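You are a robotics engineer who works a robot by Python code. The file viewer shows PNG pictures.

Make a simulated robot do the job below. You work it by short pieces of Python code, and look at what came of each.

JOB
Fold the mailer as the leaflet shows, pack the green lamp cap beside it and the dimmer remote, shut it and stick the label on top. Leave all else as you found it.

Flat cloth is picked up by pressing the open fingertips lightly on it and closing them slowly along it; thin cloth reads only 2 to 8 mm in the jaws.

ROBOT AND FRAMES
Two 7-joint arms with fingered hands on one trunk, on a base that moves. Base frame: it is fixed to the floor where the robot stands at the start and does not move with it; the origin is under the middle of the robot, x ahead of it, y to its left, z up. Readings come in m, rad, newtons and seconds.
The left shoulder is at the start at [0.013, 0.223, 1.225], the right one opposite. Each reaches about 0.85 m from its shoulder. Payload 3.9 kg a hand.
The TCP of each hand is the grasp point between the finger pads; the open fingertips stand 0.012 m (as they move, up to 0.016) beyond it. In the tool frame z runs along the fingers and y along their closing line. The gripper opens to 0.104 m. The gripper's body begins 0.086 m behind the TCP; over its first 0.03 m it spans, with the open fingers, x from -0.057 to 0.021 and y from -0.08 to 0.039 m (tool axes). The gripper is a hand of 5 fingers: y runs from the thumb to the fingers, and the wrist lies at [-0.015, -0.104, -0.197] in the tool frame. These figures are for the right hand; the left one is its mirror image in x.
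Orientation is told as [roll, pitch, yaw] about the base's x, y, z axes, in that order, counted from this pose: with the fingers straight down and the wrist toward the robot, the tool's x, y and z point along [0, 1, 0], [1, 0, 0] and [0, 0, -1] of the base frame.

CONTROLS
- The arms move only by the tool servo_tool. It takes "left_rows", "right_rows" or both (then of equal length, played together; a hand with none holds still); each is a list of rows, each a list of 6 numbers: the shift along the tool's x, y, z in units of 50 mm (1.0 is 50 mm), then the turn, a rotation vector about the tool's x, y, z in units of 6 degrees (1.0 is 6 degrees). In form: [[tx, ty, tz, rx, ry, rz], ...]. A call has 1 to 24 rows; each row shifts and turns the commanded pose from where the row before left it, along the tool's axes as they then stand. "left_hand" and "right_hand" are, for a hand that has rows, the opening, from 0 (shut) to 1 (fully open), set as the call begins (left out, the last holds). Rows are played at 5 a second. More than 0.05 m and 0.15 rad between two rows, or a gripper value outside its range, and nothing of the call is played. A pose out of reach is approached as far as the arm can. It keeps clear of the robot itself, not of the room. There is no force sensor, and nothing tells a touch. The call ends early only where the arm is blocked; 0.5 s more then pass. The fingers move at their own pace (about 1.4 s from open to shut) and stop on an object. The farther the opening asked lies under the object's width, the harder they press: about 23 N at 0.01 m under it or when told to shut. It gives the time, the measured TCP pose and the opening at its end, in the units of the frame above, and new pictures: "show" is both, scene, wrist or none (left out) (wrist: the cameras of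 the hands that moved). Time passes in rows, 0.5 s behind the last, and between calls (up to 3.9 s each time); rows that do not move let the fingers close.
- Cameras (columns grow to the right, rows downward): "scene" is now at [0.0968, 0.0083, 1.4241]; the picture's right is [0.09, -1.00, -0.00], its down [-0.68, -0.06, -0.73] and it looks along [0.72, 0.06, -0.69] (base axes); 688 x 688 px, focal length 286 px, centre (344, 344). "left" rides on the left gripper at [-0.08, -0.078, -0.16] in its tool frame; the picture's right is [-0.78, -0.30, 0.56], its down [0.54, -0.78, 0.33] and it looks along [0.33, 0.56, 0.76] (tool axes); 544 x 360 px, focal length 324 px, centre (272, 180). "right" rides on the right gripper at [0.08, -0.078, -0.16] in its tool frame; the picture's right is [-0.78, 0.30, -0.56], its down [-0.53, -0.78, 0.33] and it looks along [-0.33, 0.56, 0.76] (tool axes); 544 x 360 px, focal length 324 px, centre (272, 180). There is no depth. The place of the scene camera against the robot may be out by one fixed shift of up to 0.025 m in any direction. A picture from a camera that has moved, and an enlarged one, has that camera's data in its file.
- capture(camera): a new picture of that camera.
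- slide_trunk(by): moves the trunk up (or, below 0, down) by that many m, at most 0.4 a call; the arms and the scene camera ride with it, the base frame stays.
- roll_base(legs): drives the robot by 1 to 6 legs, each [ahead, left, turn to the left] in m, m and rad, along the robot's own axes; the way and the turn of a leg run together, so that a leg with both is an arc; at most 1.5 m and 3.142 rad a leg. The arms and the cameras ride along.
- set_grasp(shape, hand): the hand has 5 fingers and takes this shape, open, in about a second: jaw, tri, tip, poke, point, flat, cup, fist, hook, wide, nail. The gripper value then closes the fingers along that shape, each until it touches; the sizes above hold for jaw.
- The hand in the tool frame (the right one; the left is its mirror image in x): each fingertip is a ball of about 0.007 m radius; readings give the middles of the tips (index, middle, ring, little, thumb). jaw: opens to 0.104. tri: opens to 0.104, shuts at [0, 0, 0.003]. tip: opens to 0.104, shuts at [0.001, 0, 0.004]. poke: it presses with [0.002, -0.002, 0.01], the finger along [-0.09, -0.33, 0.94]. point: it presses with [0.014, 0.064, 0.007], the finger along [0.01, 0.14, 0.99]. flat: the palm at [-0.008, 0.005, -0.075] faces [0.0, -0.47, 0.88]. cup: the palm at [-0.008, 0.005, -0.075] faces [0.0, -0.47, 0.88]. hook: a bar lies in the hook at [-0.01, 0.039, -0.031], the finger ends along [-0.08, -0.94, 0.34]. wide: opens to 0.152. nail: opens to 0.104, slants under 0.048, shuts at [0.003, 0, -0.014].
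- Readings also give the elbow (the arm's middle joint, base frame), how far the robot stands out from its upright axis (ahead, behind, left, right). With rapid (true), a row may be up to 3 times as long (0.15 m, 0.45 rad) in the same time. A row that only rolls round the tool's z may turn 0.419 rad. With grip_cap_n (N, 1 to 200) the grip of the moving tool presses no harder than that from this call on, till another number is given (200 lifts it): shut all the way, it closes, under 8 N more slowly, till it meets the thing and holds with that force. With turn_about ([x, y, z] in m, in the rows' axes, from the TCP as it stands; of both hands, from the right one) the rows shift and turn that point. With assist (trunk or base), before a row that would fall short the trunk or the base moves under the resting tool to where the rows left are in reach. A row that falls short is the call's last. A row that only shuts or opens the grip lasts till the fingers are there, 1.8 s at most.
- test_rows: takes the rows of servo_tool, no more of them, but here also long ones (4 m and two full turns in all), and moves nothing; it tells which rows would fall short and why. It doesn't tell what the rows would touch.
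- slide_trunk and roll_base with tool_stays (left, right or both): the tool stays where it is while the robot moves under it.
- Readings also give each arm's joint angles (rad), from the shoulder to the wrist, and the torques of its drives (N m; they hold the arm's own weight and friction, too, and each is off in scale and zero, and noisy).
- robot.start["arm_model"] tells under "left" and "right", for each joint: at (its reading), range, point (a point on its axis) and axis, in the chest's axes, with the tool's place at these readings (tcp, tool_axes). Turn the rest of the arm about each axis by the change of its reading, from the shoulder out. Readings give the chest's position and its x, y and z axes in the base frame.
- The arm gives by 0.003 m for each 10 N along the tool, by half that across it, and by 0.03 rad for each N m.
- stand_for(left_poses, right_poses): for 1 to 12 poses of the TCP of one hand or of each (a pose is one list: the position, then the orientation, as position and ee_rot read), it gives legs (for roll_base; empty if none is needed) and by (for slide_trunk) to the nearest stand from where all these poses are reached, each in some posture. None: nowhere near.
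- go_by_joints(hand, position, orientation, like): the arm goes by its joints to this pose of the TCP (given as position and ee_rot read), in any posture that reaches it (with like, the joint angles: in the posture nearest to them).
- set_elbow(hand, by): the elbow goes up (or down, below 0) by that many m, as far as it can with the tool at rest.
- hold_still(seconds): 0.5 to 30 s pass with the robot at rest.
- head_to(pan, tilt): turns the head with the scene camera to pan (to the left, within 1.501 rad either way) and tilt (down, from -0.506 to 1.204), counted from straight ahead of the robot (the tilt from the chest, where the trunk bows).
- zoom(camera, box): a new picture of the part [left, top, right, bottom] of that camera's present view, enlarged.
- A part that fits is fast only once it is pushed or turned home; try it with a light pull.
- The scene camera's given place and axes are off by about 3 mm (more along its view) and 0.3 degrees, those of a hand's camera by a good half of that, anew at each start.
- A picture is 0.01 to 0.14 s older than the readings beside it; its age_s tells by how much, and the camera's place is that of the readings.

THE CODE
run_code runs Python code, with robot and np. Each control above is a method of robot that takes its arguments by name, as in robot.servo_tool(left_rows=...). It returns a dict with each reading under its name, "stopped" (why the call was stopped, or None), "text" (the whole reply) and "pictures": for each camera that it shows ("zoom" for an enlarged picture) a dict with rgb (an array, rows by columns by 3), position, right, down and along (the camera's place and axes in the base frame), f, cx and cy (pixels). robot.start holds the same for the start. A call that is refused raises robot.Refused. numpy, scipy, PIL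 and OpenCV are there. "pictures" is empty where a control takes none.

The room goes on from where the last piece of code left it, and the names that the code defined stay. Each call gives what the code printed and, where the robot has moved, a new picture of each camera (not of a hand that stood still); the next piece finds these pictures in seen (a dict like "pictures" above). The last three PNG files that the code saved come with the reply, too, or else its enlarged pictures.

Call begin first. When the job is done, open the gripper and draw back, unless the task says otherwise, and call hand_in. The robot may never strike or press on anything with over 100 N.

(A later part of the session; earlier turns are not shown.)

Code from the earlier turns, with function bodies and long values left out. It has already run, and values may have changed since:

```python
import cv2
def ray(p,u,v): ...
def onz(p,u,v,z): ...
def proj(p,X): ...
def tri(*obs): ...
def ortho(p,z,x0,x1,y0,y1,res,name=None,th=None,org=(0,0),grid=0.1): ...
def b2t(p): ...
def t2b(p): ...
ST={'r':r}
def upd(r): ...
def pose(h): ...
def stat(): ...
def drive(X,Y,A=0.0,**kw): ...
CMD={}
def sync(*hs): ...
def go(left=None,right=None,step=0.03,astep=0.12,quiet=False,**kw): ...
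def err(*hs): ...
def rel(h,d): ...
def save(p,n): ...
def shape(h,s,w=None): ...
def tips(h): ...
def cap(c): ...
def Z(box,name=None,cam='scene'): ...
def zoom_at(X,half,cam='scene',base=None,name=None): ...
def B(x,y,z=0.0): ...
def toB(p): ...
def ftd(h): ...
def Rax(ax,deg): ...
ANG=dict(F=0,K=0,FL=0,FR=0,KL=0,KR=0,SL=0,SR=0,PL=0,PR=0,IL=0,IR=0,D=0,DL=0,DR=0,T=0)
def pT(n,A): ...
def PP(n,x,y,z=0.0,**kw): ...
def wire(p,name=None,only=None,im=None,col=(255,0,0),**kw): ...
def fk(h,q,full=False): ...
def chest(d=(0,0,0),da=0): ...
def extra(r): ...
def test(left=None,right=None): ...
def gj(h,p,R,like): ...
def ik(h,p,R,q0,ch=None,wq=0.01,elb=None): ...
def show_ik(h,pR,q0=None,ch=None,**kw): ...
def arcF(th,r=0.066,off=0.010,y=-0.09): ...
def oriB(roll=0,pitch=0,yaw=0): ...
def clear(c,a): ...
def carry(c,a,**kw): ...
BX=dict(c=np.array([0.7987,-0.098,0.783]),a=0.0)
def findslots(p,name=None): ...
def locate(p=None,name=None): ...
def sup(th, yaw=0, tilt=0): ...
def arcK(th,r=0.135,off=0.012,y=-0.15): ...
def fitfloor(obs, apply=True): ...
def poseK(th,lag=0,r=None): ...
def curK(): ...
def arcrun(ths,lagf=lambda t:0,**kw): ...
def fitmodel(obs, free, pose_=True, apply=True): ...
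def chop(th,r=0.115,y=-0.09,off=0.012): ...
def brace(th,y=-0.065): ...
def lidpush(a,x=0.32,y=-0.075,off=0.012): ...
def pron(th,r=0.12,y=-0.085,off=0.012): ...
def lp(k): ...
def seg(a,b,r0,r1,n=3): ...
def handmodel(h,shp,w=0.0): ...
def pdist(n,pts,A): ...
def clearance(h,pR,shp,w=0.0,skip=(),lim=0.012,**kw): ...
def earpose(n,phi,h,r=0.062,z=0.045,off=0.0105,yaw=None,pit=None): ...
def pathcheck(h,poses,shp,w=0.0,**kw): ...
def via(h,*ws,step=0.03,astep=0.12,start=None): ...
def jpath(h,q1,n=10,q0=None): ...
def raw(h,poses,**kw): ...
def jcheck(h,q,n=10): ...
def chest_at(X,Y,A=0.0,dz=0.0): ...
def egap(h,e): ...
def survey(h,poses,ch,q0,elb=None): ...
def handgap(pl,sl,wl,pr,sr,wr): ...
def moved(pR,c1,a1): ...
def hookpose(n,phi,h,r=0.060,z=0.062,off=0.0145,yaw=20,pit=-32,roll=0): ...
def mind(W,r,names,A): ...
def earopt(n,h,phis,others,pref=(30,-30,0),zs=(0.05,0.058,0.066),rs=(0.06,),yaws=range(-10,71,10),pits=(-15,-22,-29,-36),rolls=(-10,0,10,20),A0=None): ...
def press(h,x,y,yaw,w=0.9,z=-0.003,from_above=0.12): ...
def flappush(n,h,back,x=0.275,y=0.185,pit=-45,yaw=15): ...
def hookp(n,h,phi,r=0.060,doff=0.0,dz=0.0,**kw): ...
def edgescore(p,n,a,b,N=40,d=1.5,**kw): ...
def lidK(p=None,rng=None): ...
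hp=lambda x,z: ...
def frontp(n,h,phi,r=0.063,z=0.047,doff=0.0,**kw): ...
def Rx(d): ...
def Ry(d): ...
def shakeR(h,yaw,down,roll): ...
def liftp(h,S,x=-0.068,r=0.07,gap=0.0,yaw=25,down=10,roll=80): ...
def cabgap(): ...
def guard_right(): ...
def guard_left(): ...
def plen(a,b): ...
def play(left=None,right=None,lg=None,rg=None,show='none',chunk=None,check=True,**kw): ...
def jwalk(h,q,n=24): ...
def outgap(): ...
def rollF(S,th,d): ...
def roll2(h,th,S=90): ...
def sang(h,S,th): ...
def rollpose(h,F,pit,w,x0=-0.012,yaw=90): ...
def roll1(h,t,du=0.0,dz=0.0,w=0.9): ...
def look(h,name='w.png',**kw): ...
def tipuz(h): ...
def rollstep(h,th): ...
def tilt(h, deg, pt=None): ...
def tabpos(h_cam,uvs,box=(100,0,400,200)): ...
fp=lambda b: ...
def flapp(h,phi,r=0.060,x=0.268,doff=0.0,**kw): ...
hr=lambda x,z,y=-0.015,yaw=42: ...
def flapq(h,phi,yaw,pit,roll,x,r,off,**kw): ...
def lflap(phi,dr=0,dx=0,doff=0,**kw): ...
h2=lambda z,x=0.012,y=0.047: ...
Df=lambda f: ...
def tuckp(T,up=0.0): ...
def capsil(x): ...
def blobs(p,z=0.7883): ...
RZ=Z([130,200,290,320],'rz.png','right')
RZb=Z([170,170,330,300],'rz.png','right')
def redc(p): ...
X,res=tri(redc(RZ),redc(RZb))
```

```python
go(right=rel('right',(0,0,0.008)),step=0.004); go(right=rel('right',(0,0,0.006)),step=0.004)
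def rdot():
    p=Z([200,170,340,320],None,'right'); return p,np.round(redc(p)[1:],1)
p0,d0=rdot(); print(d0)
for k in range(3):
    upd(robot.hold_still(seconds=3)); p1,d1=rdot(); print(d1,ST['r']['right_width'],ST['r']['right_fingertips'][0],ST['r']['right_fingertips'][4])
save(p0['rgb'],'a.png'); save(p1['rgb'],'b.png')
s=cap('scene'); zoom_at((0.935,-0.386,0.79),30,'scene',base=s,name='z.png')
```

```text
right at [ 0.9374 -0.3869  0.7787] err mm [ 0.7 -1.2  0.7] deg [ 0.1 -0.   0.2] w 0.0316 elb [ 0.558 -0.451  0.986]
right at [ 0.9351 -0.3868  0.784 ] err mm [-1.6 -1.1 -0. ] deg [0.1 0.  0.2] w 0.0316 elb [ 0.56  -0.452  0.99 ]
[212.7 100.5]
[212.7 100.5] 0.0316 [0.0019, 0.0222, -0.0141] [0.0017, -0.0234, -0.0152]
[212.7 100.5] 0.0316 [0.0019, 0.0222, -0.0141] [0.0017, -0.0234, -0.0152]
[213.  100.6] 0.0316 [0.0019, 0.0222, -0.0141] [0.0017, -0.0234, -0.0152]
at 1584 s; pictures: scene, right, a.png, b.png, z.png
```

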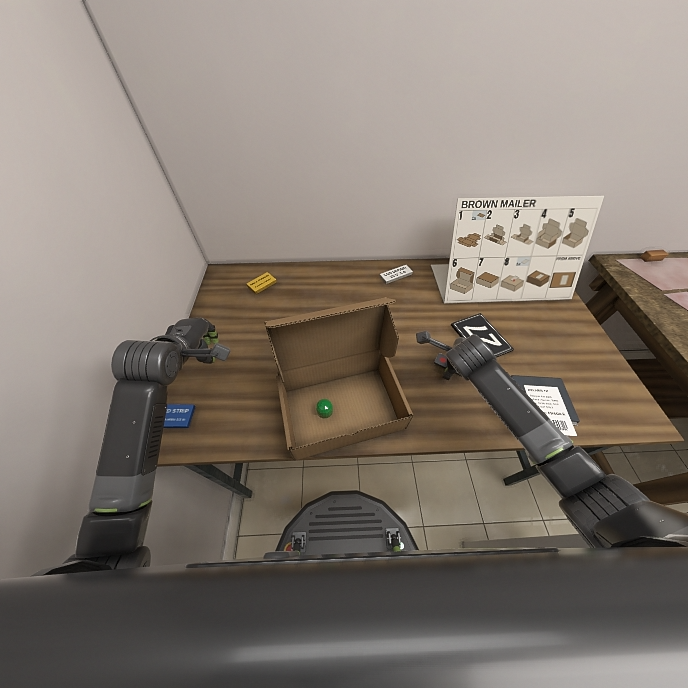

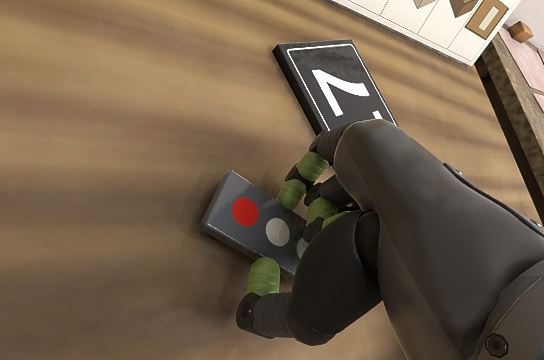

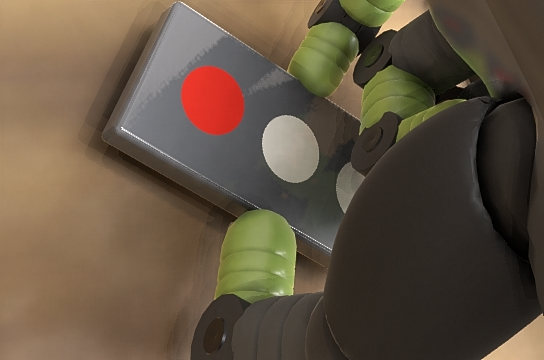

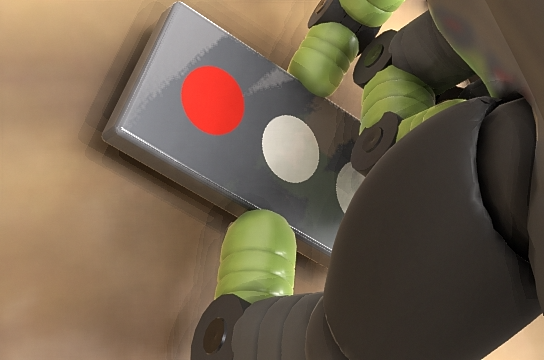

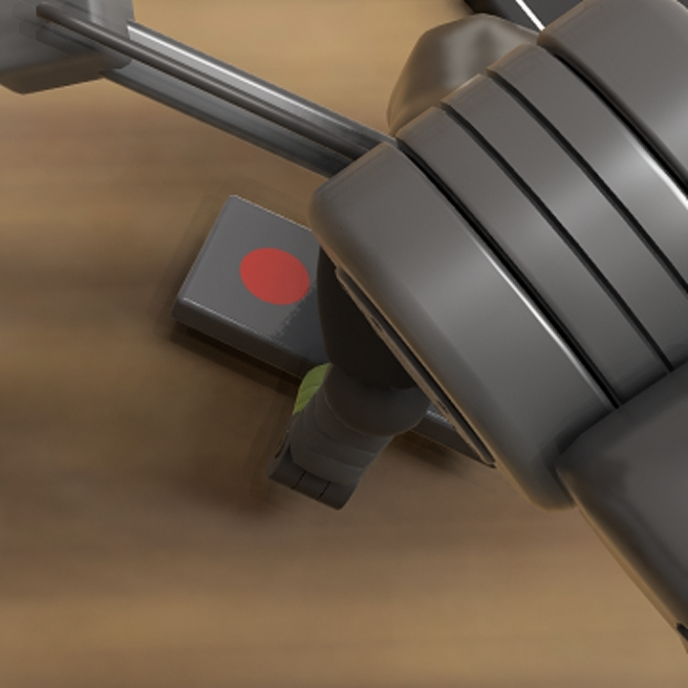

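```python
Rb=oriB(0,0,0)
w1=(np.array([0.93,-0.36,0.785]),Rb)
P=via('right',w1,step=0.008,astep=0.06); play(right=P); err('right'); print(rdot()[1],cabgap())
ch=chest_at(0.35,-0.0865,0)
st=(w1[0]+np.array([-0.12,0,0]),Rb)
w2=(B(-0.06,-0.215,0.004),Rb); w3=(B(-0.06,-0.205,0.098),Rb); w4=(B(-0.055,-0.05,0.098),Rb); w5=(B(-0.005,-0.05,0.09),Rb); w6=(B(0.0,-0.05,0.0),Rb)
print(st[0],toB(st[0]),w2[0])
P2=via('right',w2,w3,w4,w5,start=st)
print(pathcheck('right',P2,'jaw',0.45,lim=0.04),pathcheck('right',P2,'poke',lim=0.04))
survey('right',(P2+[w6])[::2],ch,ST['r']['right_joint angles'])
```

```text
right at [ 0.9286 -0.3619  0.7872] err mm [-1.4 -1.9  2.2] deg [-0.1  0.2 -0.2] w 0.0312 elb [ 0.563 -0.527  1.044]
[212.3 100.7] 0.03738099898131249
[ 0.81  -0.36   0.785] [-0.0736 -0.261   0.002 ] [ 0.8133 -0.3122  0.787 ]
{'table': -5, 'FR': 2, 'SR': -2, 'PR': -3, 'IR': -1, 'F': -1, 'KR': 33, 'DR': 11} {'table': -4, 'FR': 6, 'SR': 5, 'PR': -2, 'F': 25, 'IR': -1, 'DR': 12}
[ 0.28  0.7  -0.66  1.63  0.48 -0.85  0.42] 0.0 0.0 elb [ 0.449 -0.513  1.033] gap 0.023 wr [ 0.713 -0.373  0.983]
[ 0.31  0.67 -0.66  1.71  0.44 -0.95  0.47] 0.0 0.0 elb [ 0.456 -0.505  1.03 ] gap 0.024 wr [ 0.714 -0.347  1.008]
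[ 0.35  0.71 -0.64  1.83  0.48 -1.08  0.49] 0.0 0.0 elb [ 0.464 -0.514  1.04 ] gap 0.029 wr [ 0.713 -0.342  1.055]
[ 0.38  0.66 -0.65  1.9   0.44 -1.19  0.54] 0.0 0.0 elb [ 0.474 -0.503  1.036] gap 0.03 wr [ 0.708 -0.314  1.078]
[ 0.39  0.55 -0.72  1.92  0.33 -1.28  0.61] 0.0 0.0 elb [ 0.485 -0.471  1.019] gap 0.038 wr [ 0.698 -0.263  1.078]
[ 0.41  0.43 -0.78  1.92  0.22 -1.36  0.66] 0.0 0.0 elb [ 0.496 -0.435  1.004] gap 0.062 wr [ 0.688 -0.213  1.078]
[ 0.47  0.34 -0.82  1.81  0.19 -1.35  0.66] 0.0 0.0 elb [ 0.516 -0.405  1.003] gap 0.089 wr [ 0.708 -0.182  1.074]
[ 0.46  0.26 -0.86  1.45  0.13 -1.04  0.66] 0.0 0.0 elb [ 0.514 -0.38   0.994] gap 0.111 wr [ 0.737 -0.175  0.98 ]
at 1587 s; pictures: scene, right, 2354_zoom.png
```

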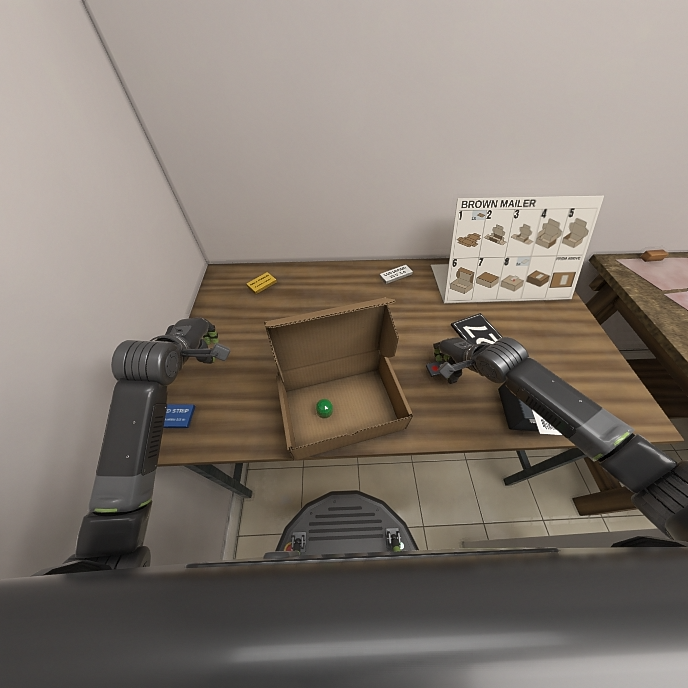

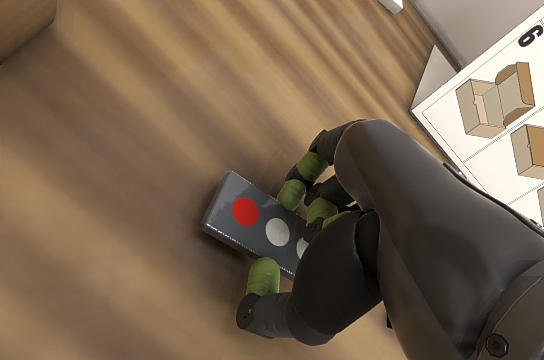

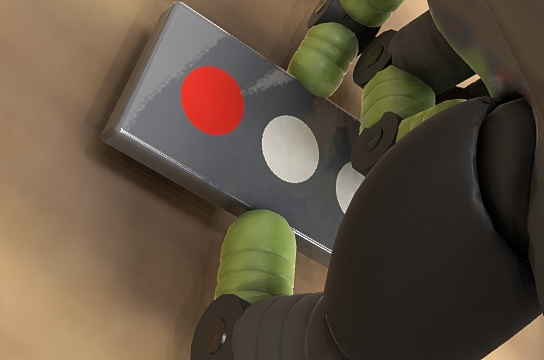

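```python
go(right=(np.array([0.93,-0.325,0.787]),Rb),step=0.008); print(cabgap())
drive(0.35,-0.0865,0); sync('left','right'); stat(); print(rdot()[1],cabgap(),outgap())
w3=(B(-0.065,-0.215,0.10),Rb)
play(right=via('right',w3,step=0.008)); err('right'); print(rdot()[1],cabgap())
```

```text
right at [ 0.928  -0.3256  0.7855] err mm [-2.  -0.6 -1.5] deg [ 0.   0.2 -0.3] w 0.0312 elb [ 0.567 -0.509  1.028]
0.032229676200774354
left p [0.8153 0.2181 0.901 ] rpy [  0.1 -12.1   4.8] w 0.0307 jaw elb [0.387 0.238 0.968] q [0.024, 0.319, 0.051, 1.969, 0.204, -1.143, 0.173]
right p [ 0.8071 -0.3229  0.7877] rpy [-0.1  0.1 12.4] w 0.0312 nail elb [ 0.447 -0.503  1.027] q [0.286, 0.67, -0.661, 1.641, 0.445, -0.88, 0.436]
base [ 0.3517 -0.085 ] 0.0 chest [ 0.3187 -0.0886  1.2761] t 1590.6 out [0.521, 0.302, 0.387, 0.498] trunk [-0.391, 0.001]
[212.  100.7] 0.03330894176704721 0.0859700053917204
right at [ 0.8114 -0.3144  0.8821] err mm [ 3.  -1.2 -0.9] deg [-0.1  0.1 -0.1] w 0.0303 elb [ 0.466 -0.521  1.05 ]
[209.3 103.8] 0.04452725910490299
at 1593 s; pictures: scene, right, left, 2359_zoom.png, 2362_zoom.png
```

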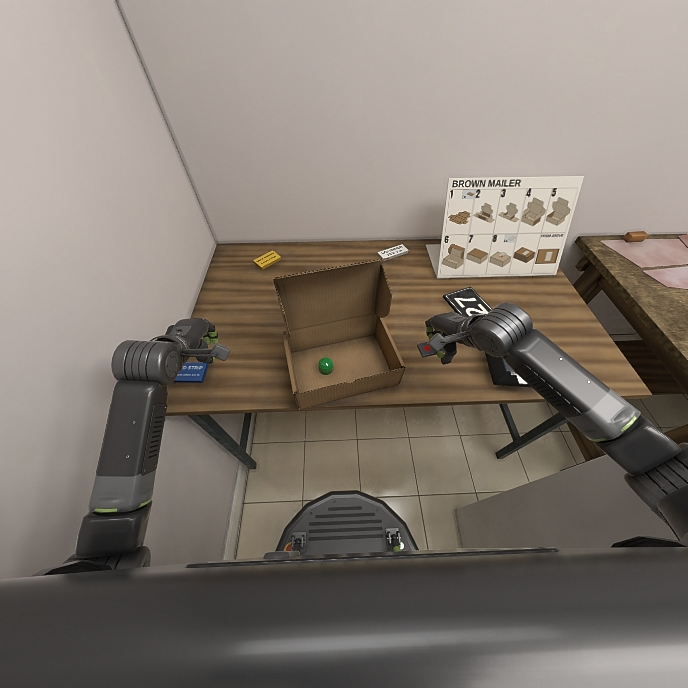

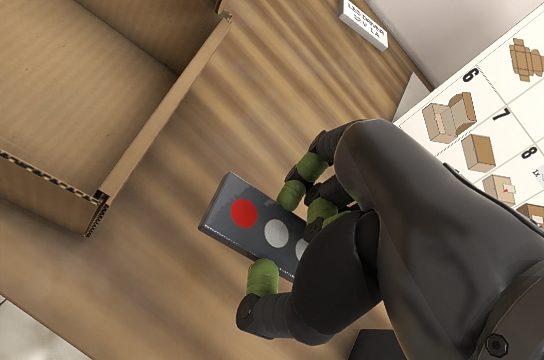

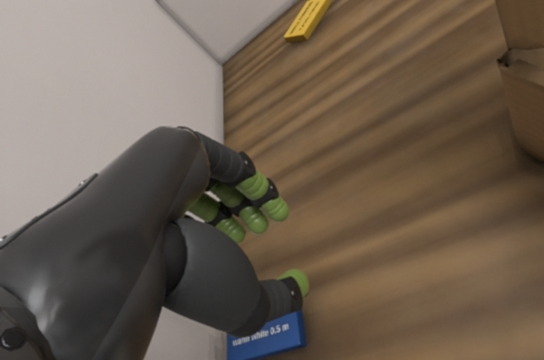

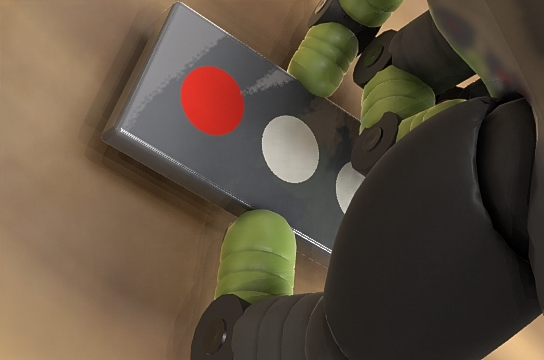

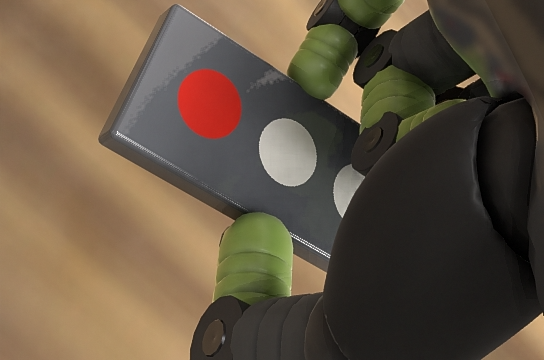

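```python
print(ST['r']['right_fingertips'],ST['r']['right_width'])
p=Z([200,170,340,320],'a.png','right'); print(redc(p)[1:])
o,d=ray(*redc(p)); pr,Rr_=pose('right')
o=(b2t(o)-pr)@Rr_; d=(b2t(o*0+d)-b2t(o*0))@Rr_
for x in (0.022,0.023,0.024): print(o+d*(x-o[0])/d[0])
```

```text
[[0.0019, 0.0222, -0.0141], [-0.0082, -0.0018, -0.0593], [-0.0249, -0.0051, -0.0659], [-0.0375, -0.0059, -0.0707], [0.0019, -0.0252, -0.0145]] 0.0303
(np.float64(209.02955223880596), np.float64(103.80567164179105))
[ 0.022   0.0043 -0.005 ]
[ 0.023   0.0029 -0.0077]
[ 0.024   0.0015 -0.0103]
at 1593 s; pictures: a.png
```

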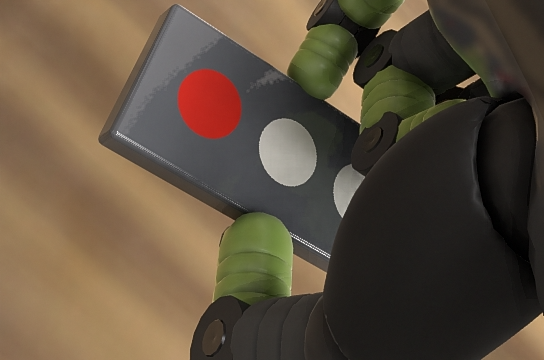

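```python
w4=(B(-0.055,-0.075,0.10),Rb); w5=(B(-0.012,-0.048,0.085),Rb); w6=(B(-0.003,-0.048,0.004),Rb)
P=via('right',w4,w5,w6,step=0.012); print(len(P))
play(right=P); err('right'); print(toB(pose('right')[0]),rdot()[1],cabgap())
```

```text
24
right at [ 0.8333 -0.1339  0.7861] err mm [ 0.5  2.8 -0.9] deg [-0.1  0.2 -0. ] w 0.0304 elb [ 0.508 -0.376  0.992]
[-0.0019 -0.0453  0.0031] [210.2 102.5] 0.12809591575031065
at 1599 s; pictures: scene, right, 2367_zoom.png
```

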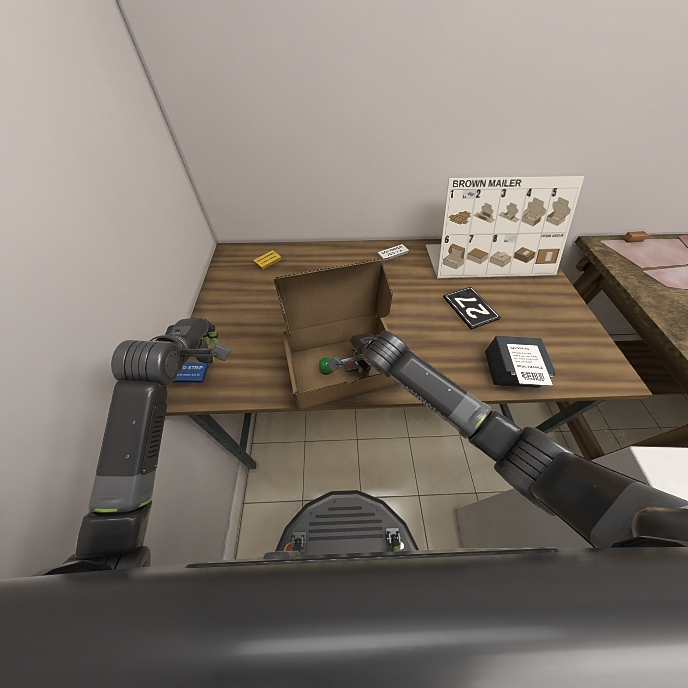

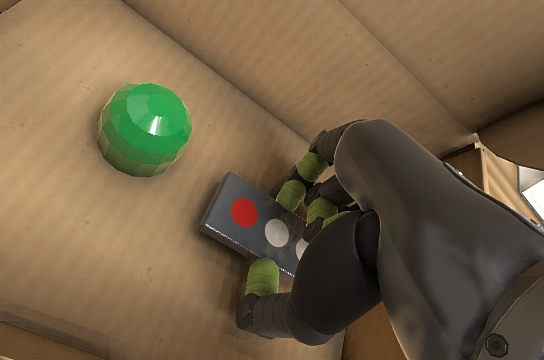

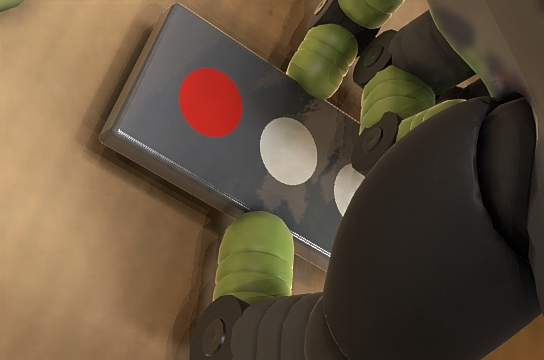

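```python
go(right=rel('right',(0,0,-0.0085)),step=0.003); print(toB(pose('right')[0]))
play(right=[CMD['right']]*5,rg=0.44); play(right=[CMD['right']]*1,rg=0.45,grip_cap_n=200); err('right')
P=via('right',(B(-0.006,-0.048,0.03),Rb),(B(-0.02,-0.048,0.10),Rb),step=0.012)
play(right=P); err('right')
RB=cap('right'); wire(RB,'w.png')
```

```text
right at [ 0.8325 -0.1352  0.7765] err mm [-0.2  1.5 -2. ] deg [-0.1  0.2 -0. ] w 0.0304 elb [ 0.509 -0.376  0.992]
[-0.0028 -0.0465 -0.0065]
right at [ 0.8325 -0.1361  0.7773] err mm [-0.2  0.7 -1.2] deg [-0.1  0.2 -0.1] w 0.0441 elb [ 0.509 -0.376  0.992]
right at [ 0.8161 -0.1406  0.8824] err mm [ 0.  -0.1 -0.6] deg [-0.1  0.1 -0.1] w 0.0441 elb [ 0.522 -0.398  1.004]
at 1605 s; pictures: scene, right, w.png
```

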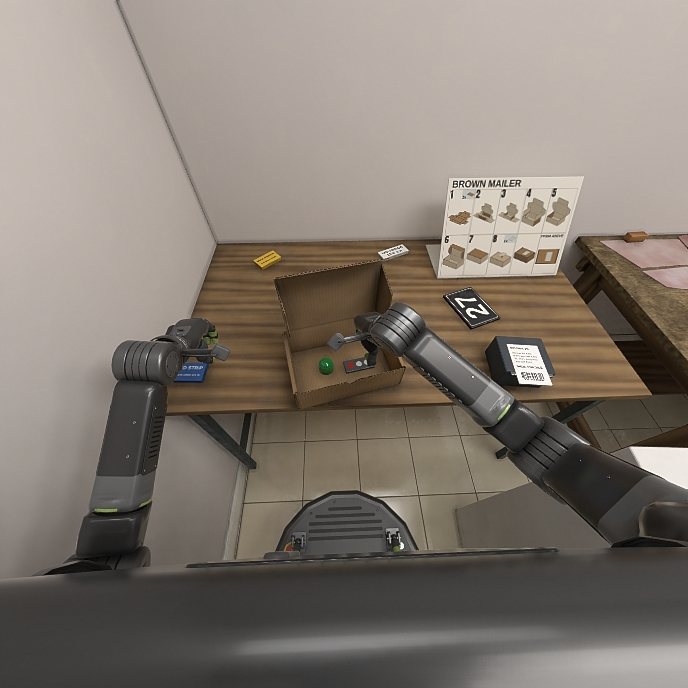

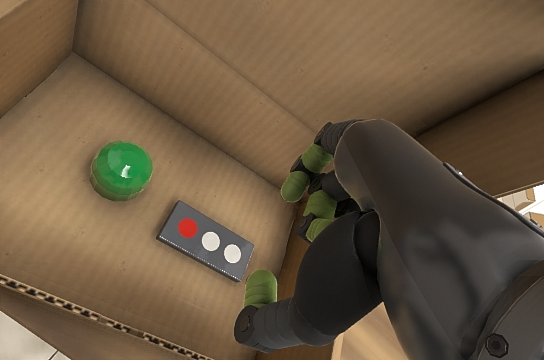

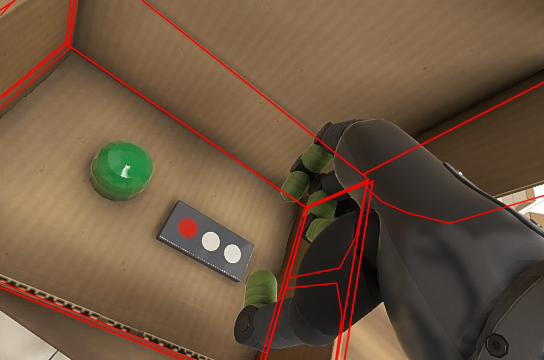

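```python
go(right=(B(-0.075,-0.03,0.13),Rb),step=0.015)
shape('right','jaw'); play(right=[CMD['right']]*6,rg=0.35)
go(right=(B(-0.089,-0.03,0.125),oriB(0,-8,0)),step=0.015)
s=cap('scene'); z=zoom_at(B(0,0,0.1),85,'scene',base=s); wire(z,'w.png',only=['floor','F','D','T','DL','DR','PL','PR'])
r=cap('right'); wire(r,'w2.png',only=['floor','F','D','T','DL','DR','PL','PR'])
```

```text
right at [ 0.7605 -0.1346  0.9137] err mm [2.  0.2 0.7] deg [-0.1  0.1 -0.1] w 0.0441 elb [ 0.501 -0.402  0.998]
right at [ 0.7467 -0.1367  0.9074] err mm [ 1.9  1.2 -0.6] deg [-0.1 -0.1 -0.1] w 0.0354 elb [ 0.471 -0.424  0.991]
at 1610 s; pictures: scene, right, w.png, w2.png
```

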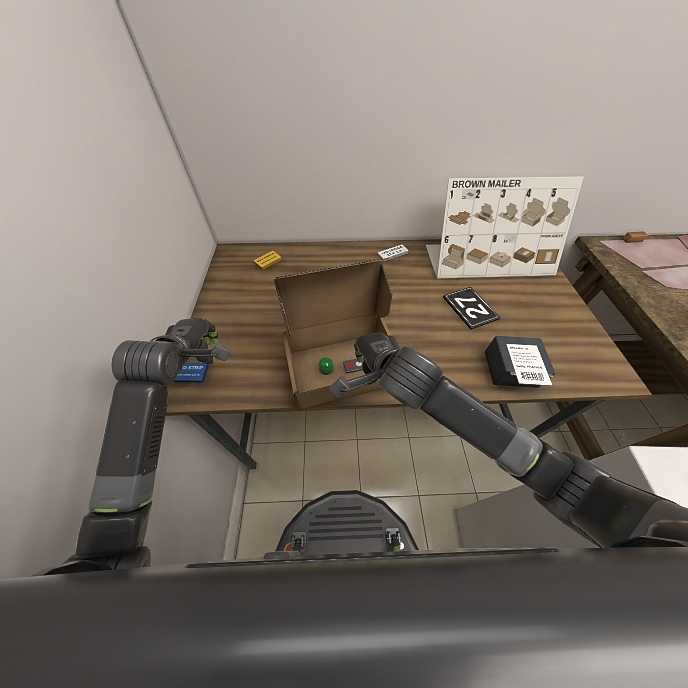

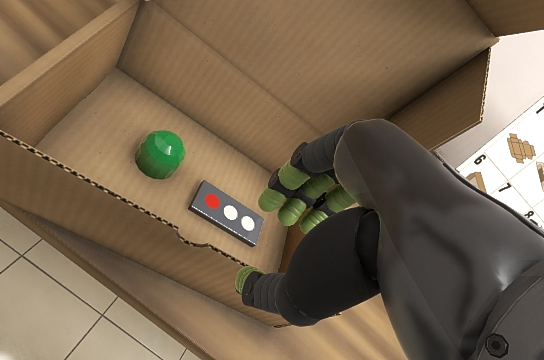

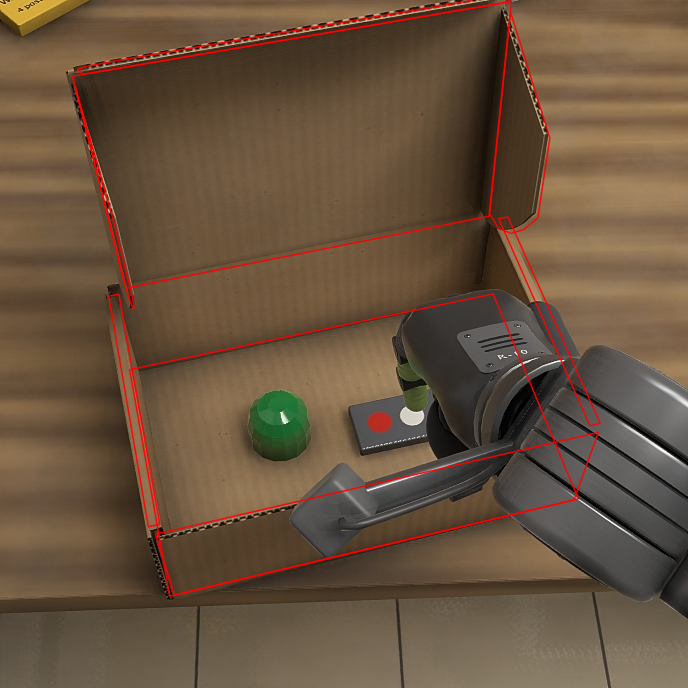

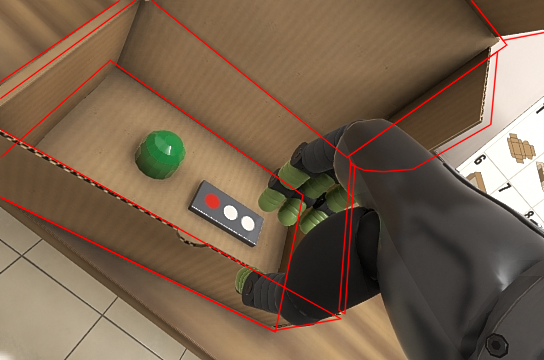

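```python
g1=(B(-0.089,0.0,0.11),oriB(0,0,0)); g2=(B(-0.089,0.0,0.056),oriB(0,0,0))
print(clearance('right',g2,'jaw',0.35))
play(right=via('right',g1,g2,step=0.012)); err('right')
play(right=[CMD['right']]*10,rg=0.0); err('right')
c1=np.array([0.885,-0.095,0.783]); a1=0.06
t=moved(CMD['right'],c1,a1)
play(right=via('right',t,step=0.006,astep=0.02)); err('right')
play(right=[CMD['right']]*6,rg=0.35)
BX['c']=c1; BX['a']=a1
go(right=(B(-0.089,0,0.125),oriB(0,0,0)),step=0.012)
s=cap('scene'); z=zoom_at(B(0,0,0.12),90,'scene',base=s); wire(z,'w.png',only=['floor','F','D','T','DL','DR','PL','PR'])
r=cap('right'); wire(r,'w2.png',only=['floor','F','D','T','DL','DR','PL','PR'])
```

```text
{}
right at [ 0.7385 -0.109   0.8391] err mm [ 0.1 -0.5  0.1] deg [ 0.  -0.2 -0.1] w 0.0354 elb [ 0.471 -0.391  0.978]
right at [ 0.7389 -0.1089  0.8393] err mm [ 0.5 -0.4  0.3] deg [ 0.  -0.2 -0. ] w 0.0 elb [ 0.471 -0.391  0.978]
right at [ 0.7958 -0.0998  0.8393] err mm [-0.3  0.5  0.3] deg [-0.2 -0.   0.3] w 0.0 elb [ 0.505 -0.354  0.985]
right at [ 0.7964 -0.1003  0.9085] err mm [0.2 0.1 0.5] deg [-0.1 -0.   0.3] w 0.0358 elb [ 0.528 -0.351  0.995]
at 1623 s; pictures: scene, right, w.png, w2.png
```

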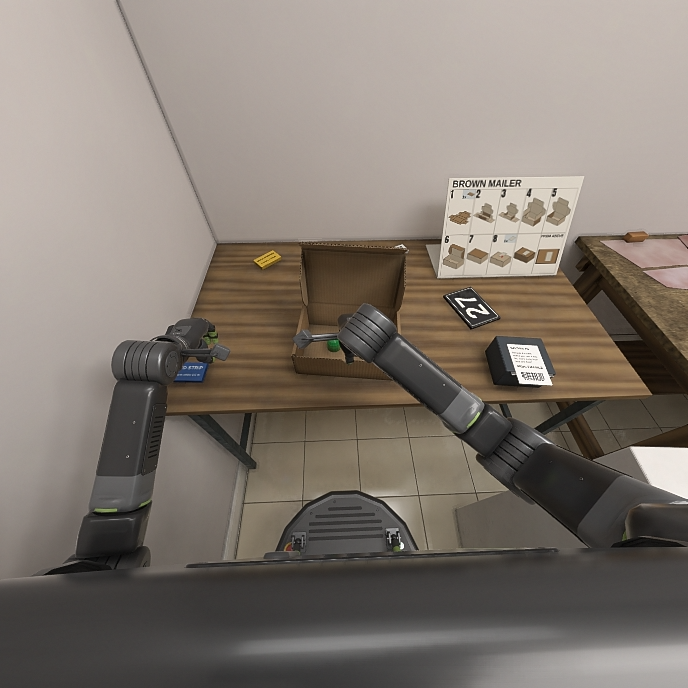

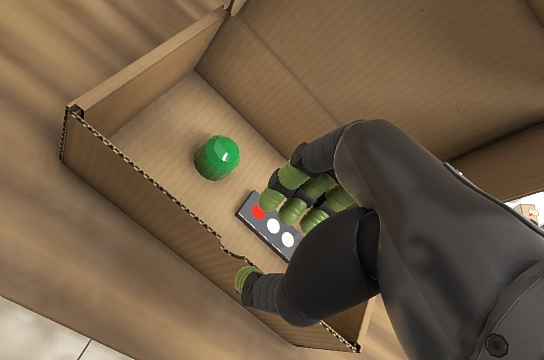

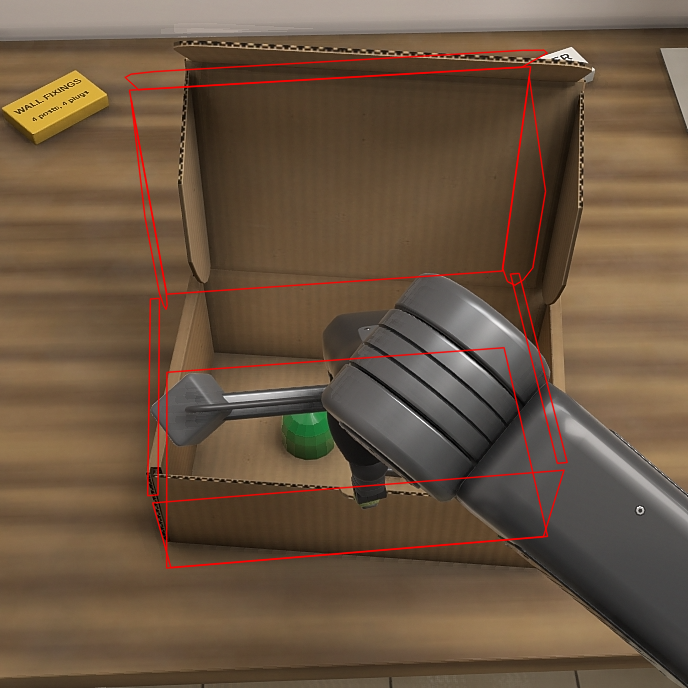

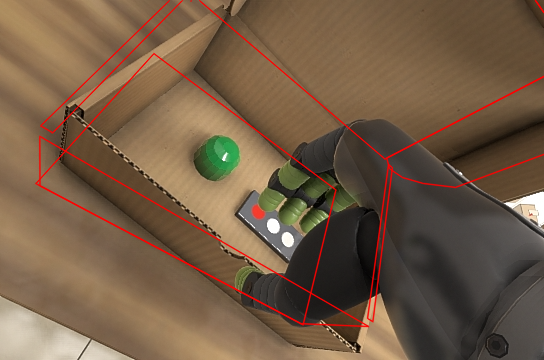

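```python
r0=r
fitmodel([(r0,74,110,'F',-0.176,0.132),(r0,62,162,'floor',-0.089,0.135),(r0,357,352,'floor',-0.089,-0.135)],[])
go(right=(B(-0.15,-0.02,0.17),oriB(0,-20,5)),step=0.015); print(cabgap())
r=cap('right'); 
go(right=(B(-0.13,-0.19,0.17),oriB(0,-20,5)),step=0.015); print(cabgap())
s=cap('scene'); z=zoom_at(B(0,0,0.12),80,'scene',base=s,name='z.png'); wire(z,'w.png',only=['floor','F','D','T','DL','DR','PL','PR'])
wire(r,'w2.png',only=['floor','F','D','T','DL','DR','PL','PR'])
```

```text
c [ 0.8957 -0.1213  0.783 ] a -0.0338 {} res [15.8 15.7 43.3]
right at [ 0.7432 -0.1327  0.9514] err mm [-1.9  3.5 -1.6] deg [ 0.  -0.2  0.3] w 0.0361 elb [ 0.463 -0.412  0.983]
0.09067109533114068
right at [ 0.761  -0.3051  0.9535] err mm [1.6 1.7 0.5] deg [ 0.  -0.2  0.3] w 0.0361 elb [ 0.405 -0.564  1.072]
0.058300000000000074
at 1628 s; pictures: scene, right, z.png, w.png, w2.png
```

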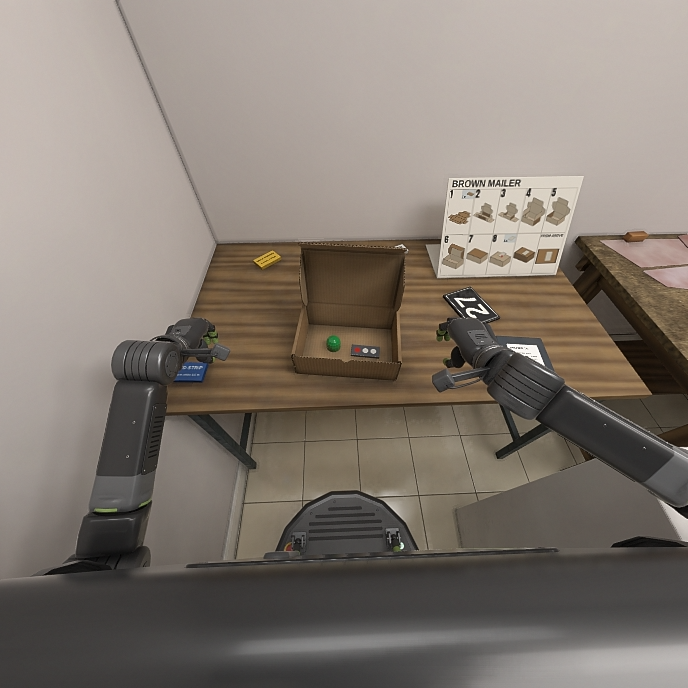

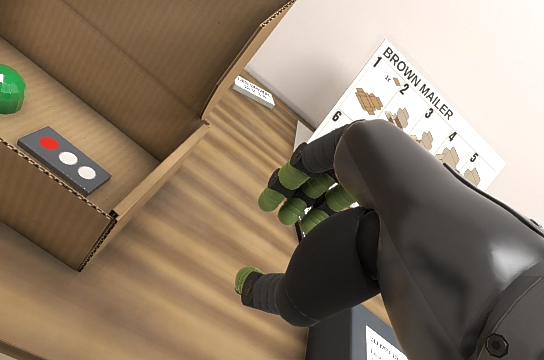

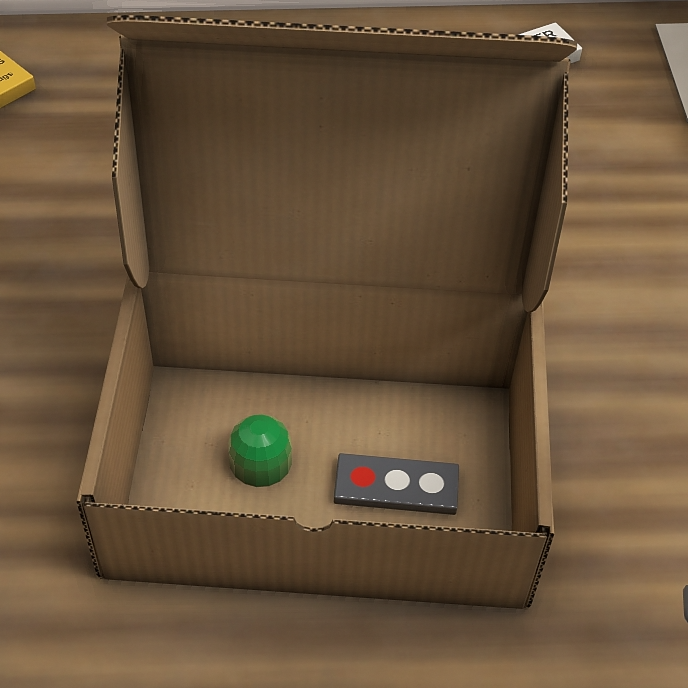

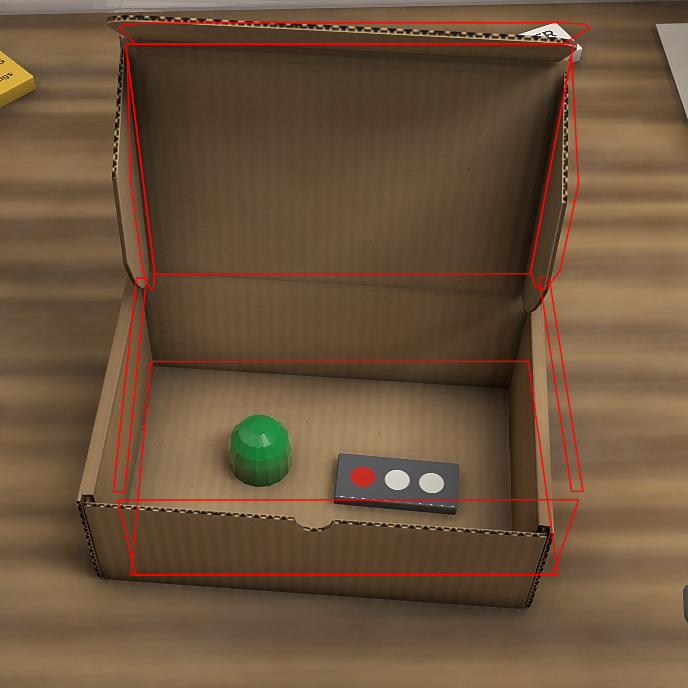

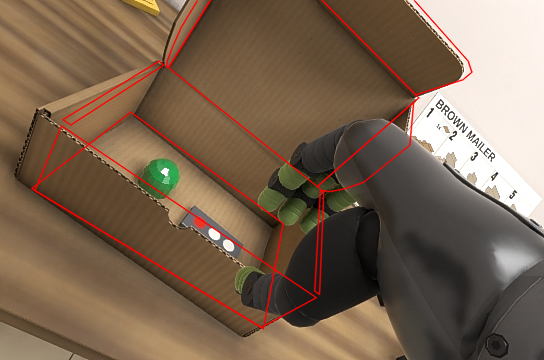

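```python
r2=seen['right']
obs=[(z,86,503,'F',-0.176,0.132),(z,547,536,'F',-0.176,-0.132),(z,104,579,'floor',-0.089,0.132),(z,526,608,'floor',-0.089,-0.132),
(r,42,114,'F',-0.176,0.132),(r,17,180,'floor',-0.089,0.132),(r,243,336,'floor',-0.089,-0.132),(r2,110,216,'F',-0.176,-0.132),(r2,79,270,'floor',-0.089,-0.132),
(z,114,178,'DL',0.25,0.2025),(z,566,203,'DR',0.25,-0.2025),(r,413,95,'D',0.345,-0.1235),(z,566,64,'D',0.345,-0.1235),(z,124,42,'D',0.345,0.1235)]
fitmodel(obs,['D','DL','DR'])
wire(z,'w.png',only=['floor','F','D','T','DL','DR','PL','PR']); wire(r,'w2.png',only=['floor','F','D','T','DL','DR','PL','PR']); wire(r2,'w3.png',only=['floor','F','D','T','DL','DR','PL','PR'])
```

```text
c [ 0.8839 -0.1089  0.783 ] a -0.1162 {'D': np.float64(-24.4), 'DL': np.float64(87.6), 'DR': np.float64(86.0)} res [ 1.   1.7  1.   0.4  3.9  3.3  4.2  4.9  4.1 14.  14.2 12.7 21.  22.8]
at 1628 s; pictures: w.png, w2.png, w3.png
```

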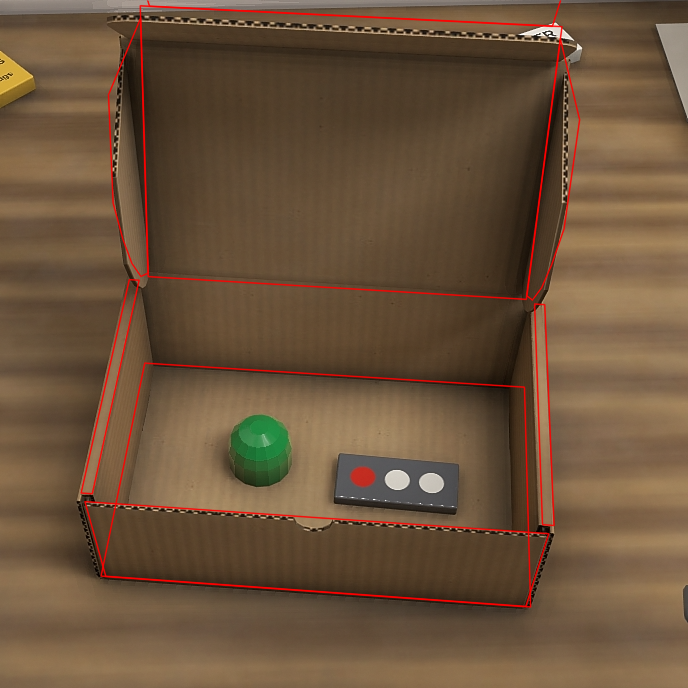

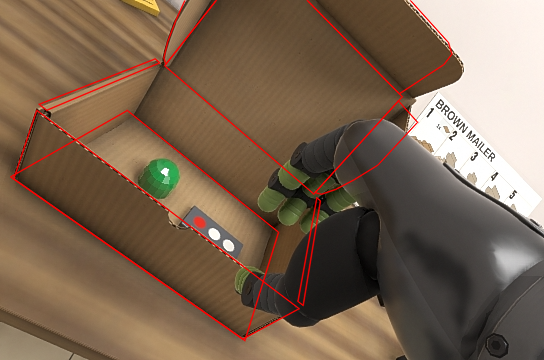

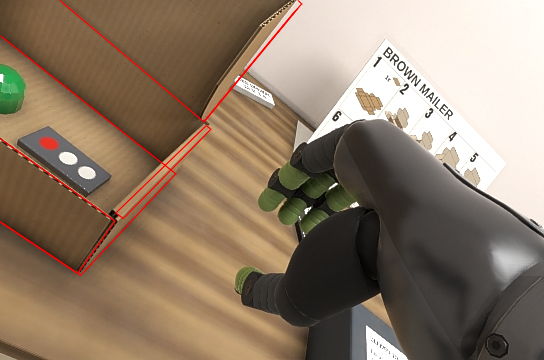

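```python
ANG['D']=-3
obs=obs[:9]+[(z,114,178,'DL',0.311,0.2025),(z,566,203,'DR',0.311,-0.2025),(r,413,95,'D',0.345,-0.1235),(z,566,64,'D',0.345,-0.1235),(z,124,42,'D',0.345,0.1235),(r,462,70,'T',0.421,-0.113)]
fitmodel(obs,['D','DL','DR','T'])
wire(z,'w.png',only=['floor','F','D','T','DL','DR','PL','PR']); wire(r,'w2.png',only=['floor','F','D','T','DL','DR','PL','PR']); wire(r2,'w3.png',only=['floor','F','D','T','DL','DR','PL','PR'])
```

```text
c [ 0.8853 -0.1073  0.783 ] a -0.1050 {'D': np.float64(-5.3), 'DL': np.float64(96.3), 'DR': np.float64(89.4), 'T': np.float64(56.4)} res [1.5 3.7 0.2 2.2 4.7 4.  1.6 4.4 1.6 1.  2.3 6.4 2.4 4.3 4.6]
at 1628 s; pictures: w.png, w2.png, w3.png
```

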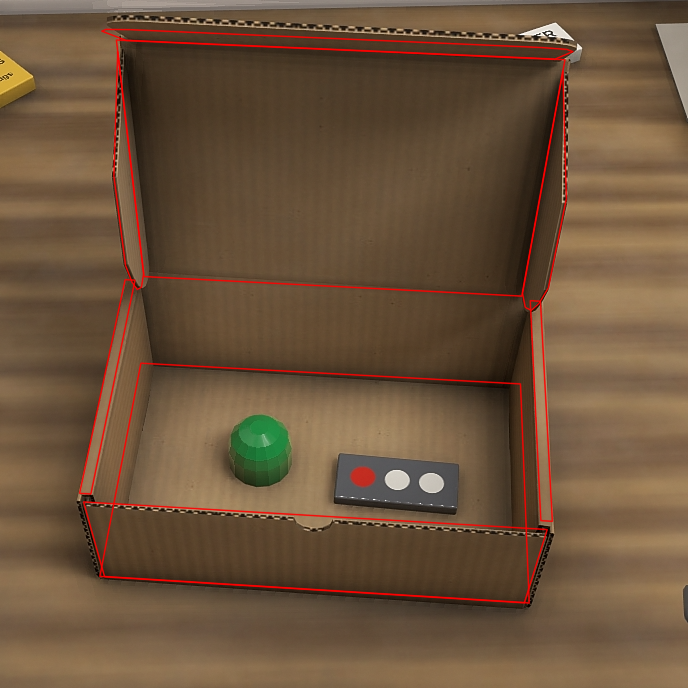

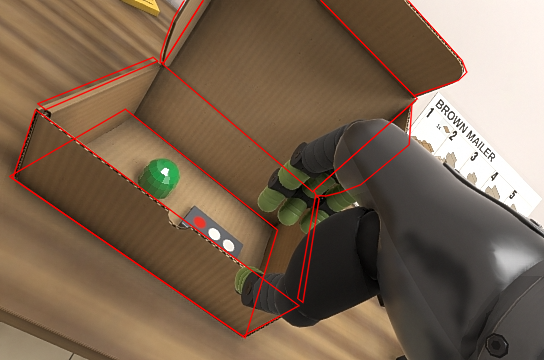

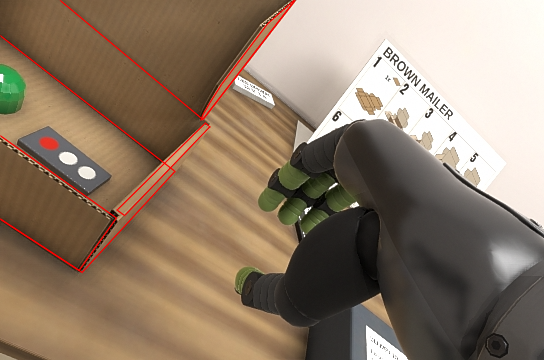

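```python
go(right=(B(-0.14,-0.20,0.19),oriB(0,-35,0)),step=0.015); print(cabgap())
r3=cap('right'); print(toB(b2t(r3['position'])))
c=proj(r3,t2b(PP('DR',0.26,-0.16)))
zz=Z([max(0,c[0]-130),max(0,c[1]-110),max(0,c[0]-130)+260,max(0,c[1]-110)+220],'a.png','right'); wire(zz,'w.png',only=['DR','PR','D'])
```

```text
right at [ 0.726  -0.29    0.9729] err mm [ 0.9  1.6 -0.1] deg [0.2 0.1 0.1] w 0.0361 elb [ 0.353 -0.53   1.031]
0.02326490991716028
[-0.2957 -0.1188  0.2773]
at 1629 s; pictures: scene, right, a.png, w.png
```

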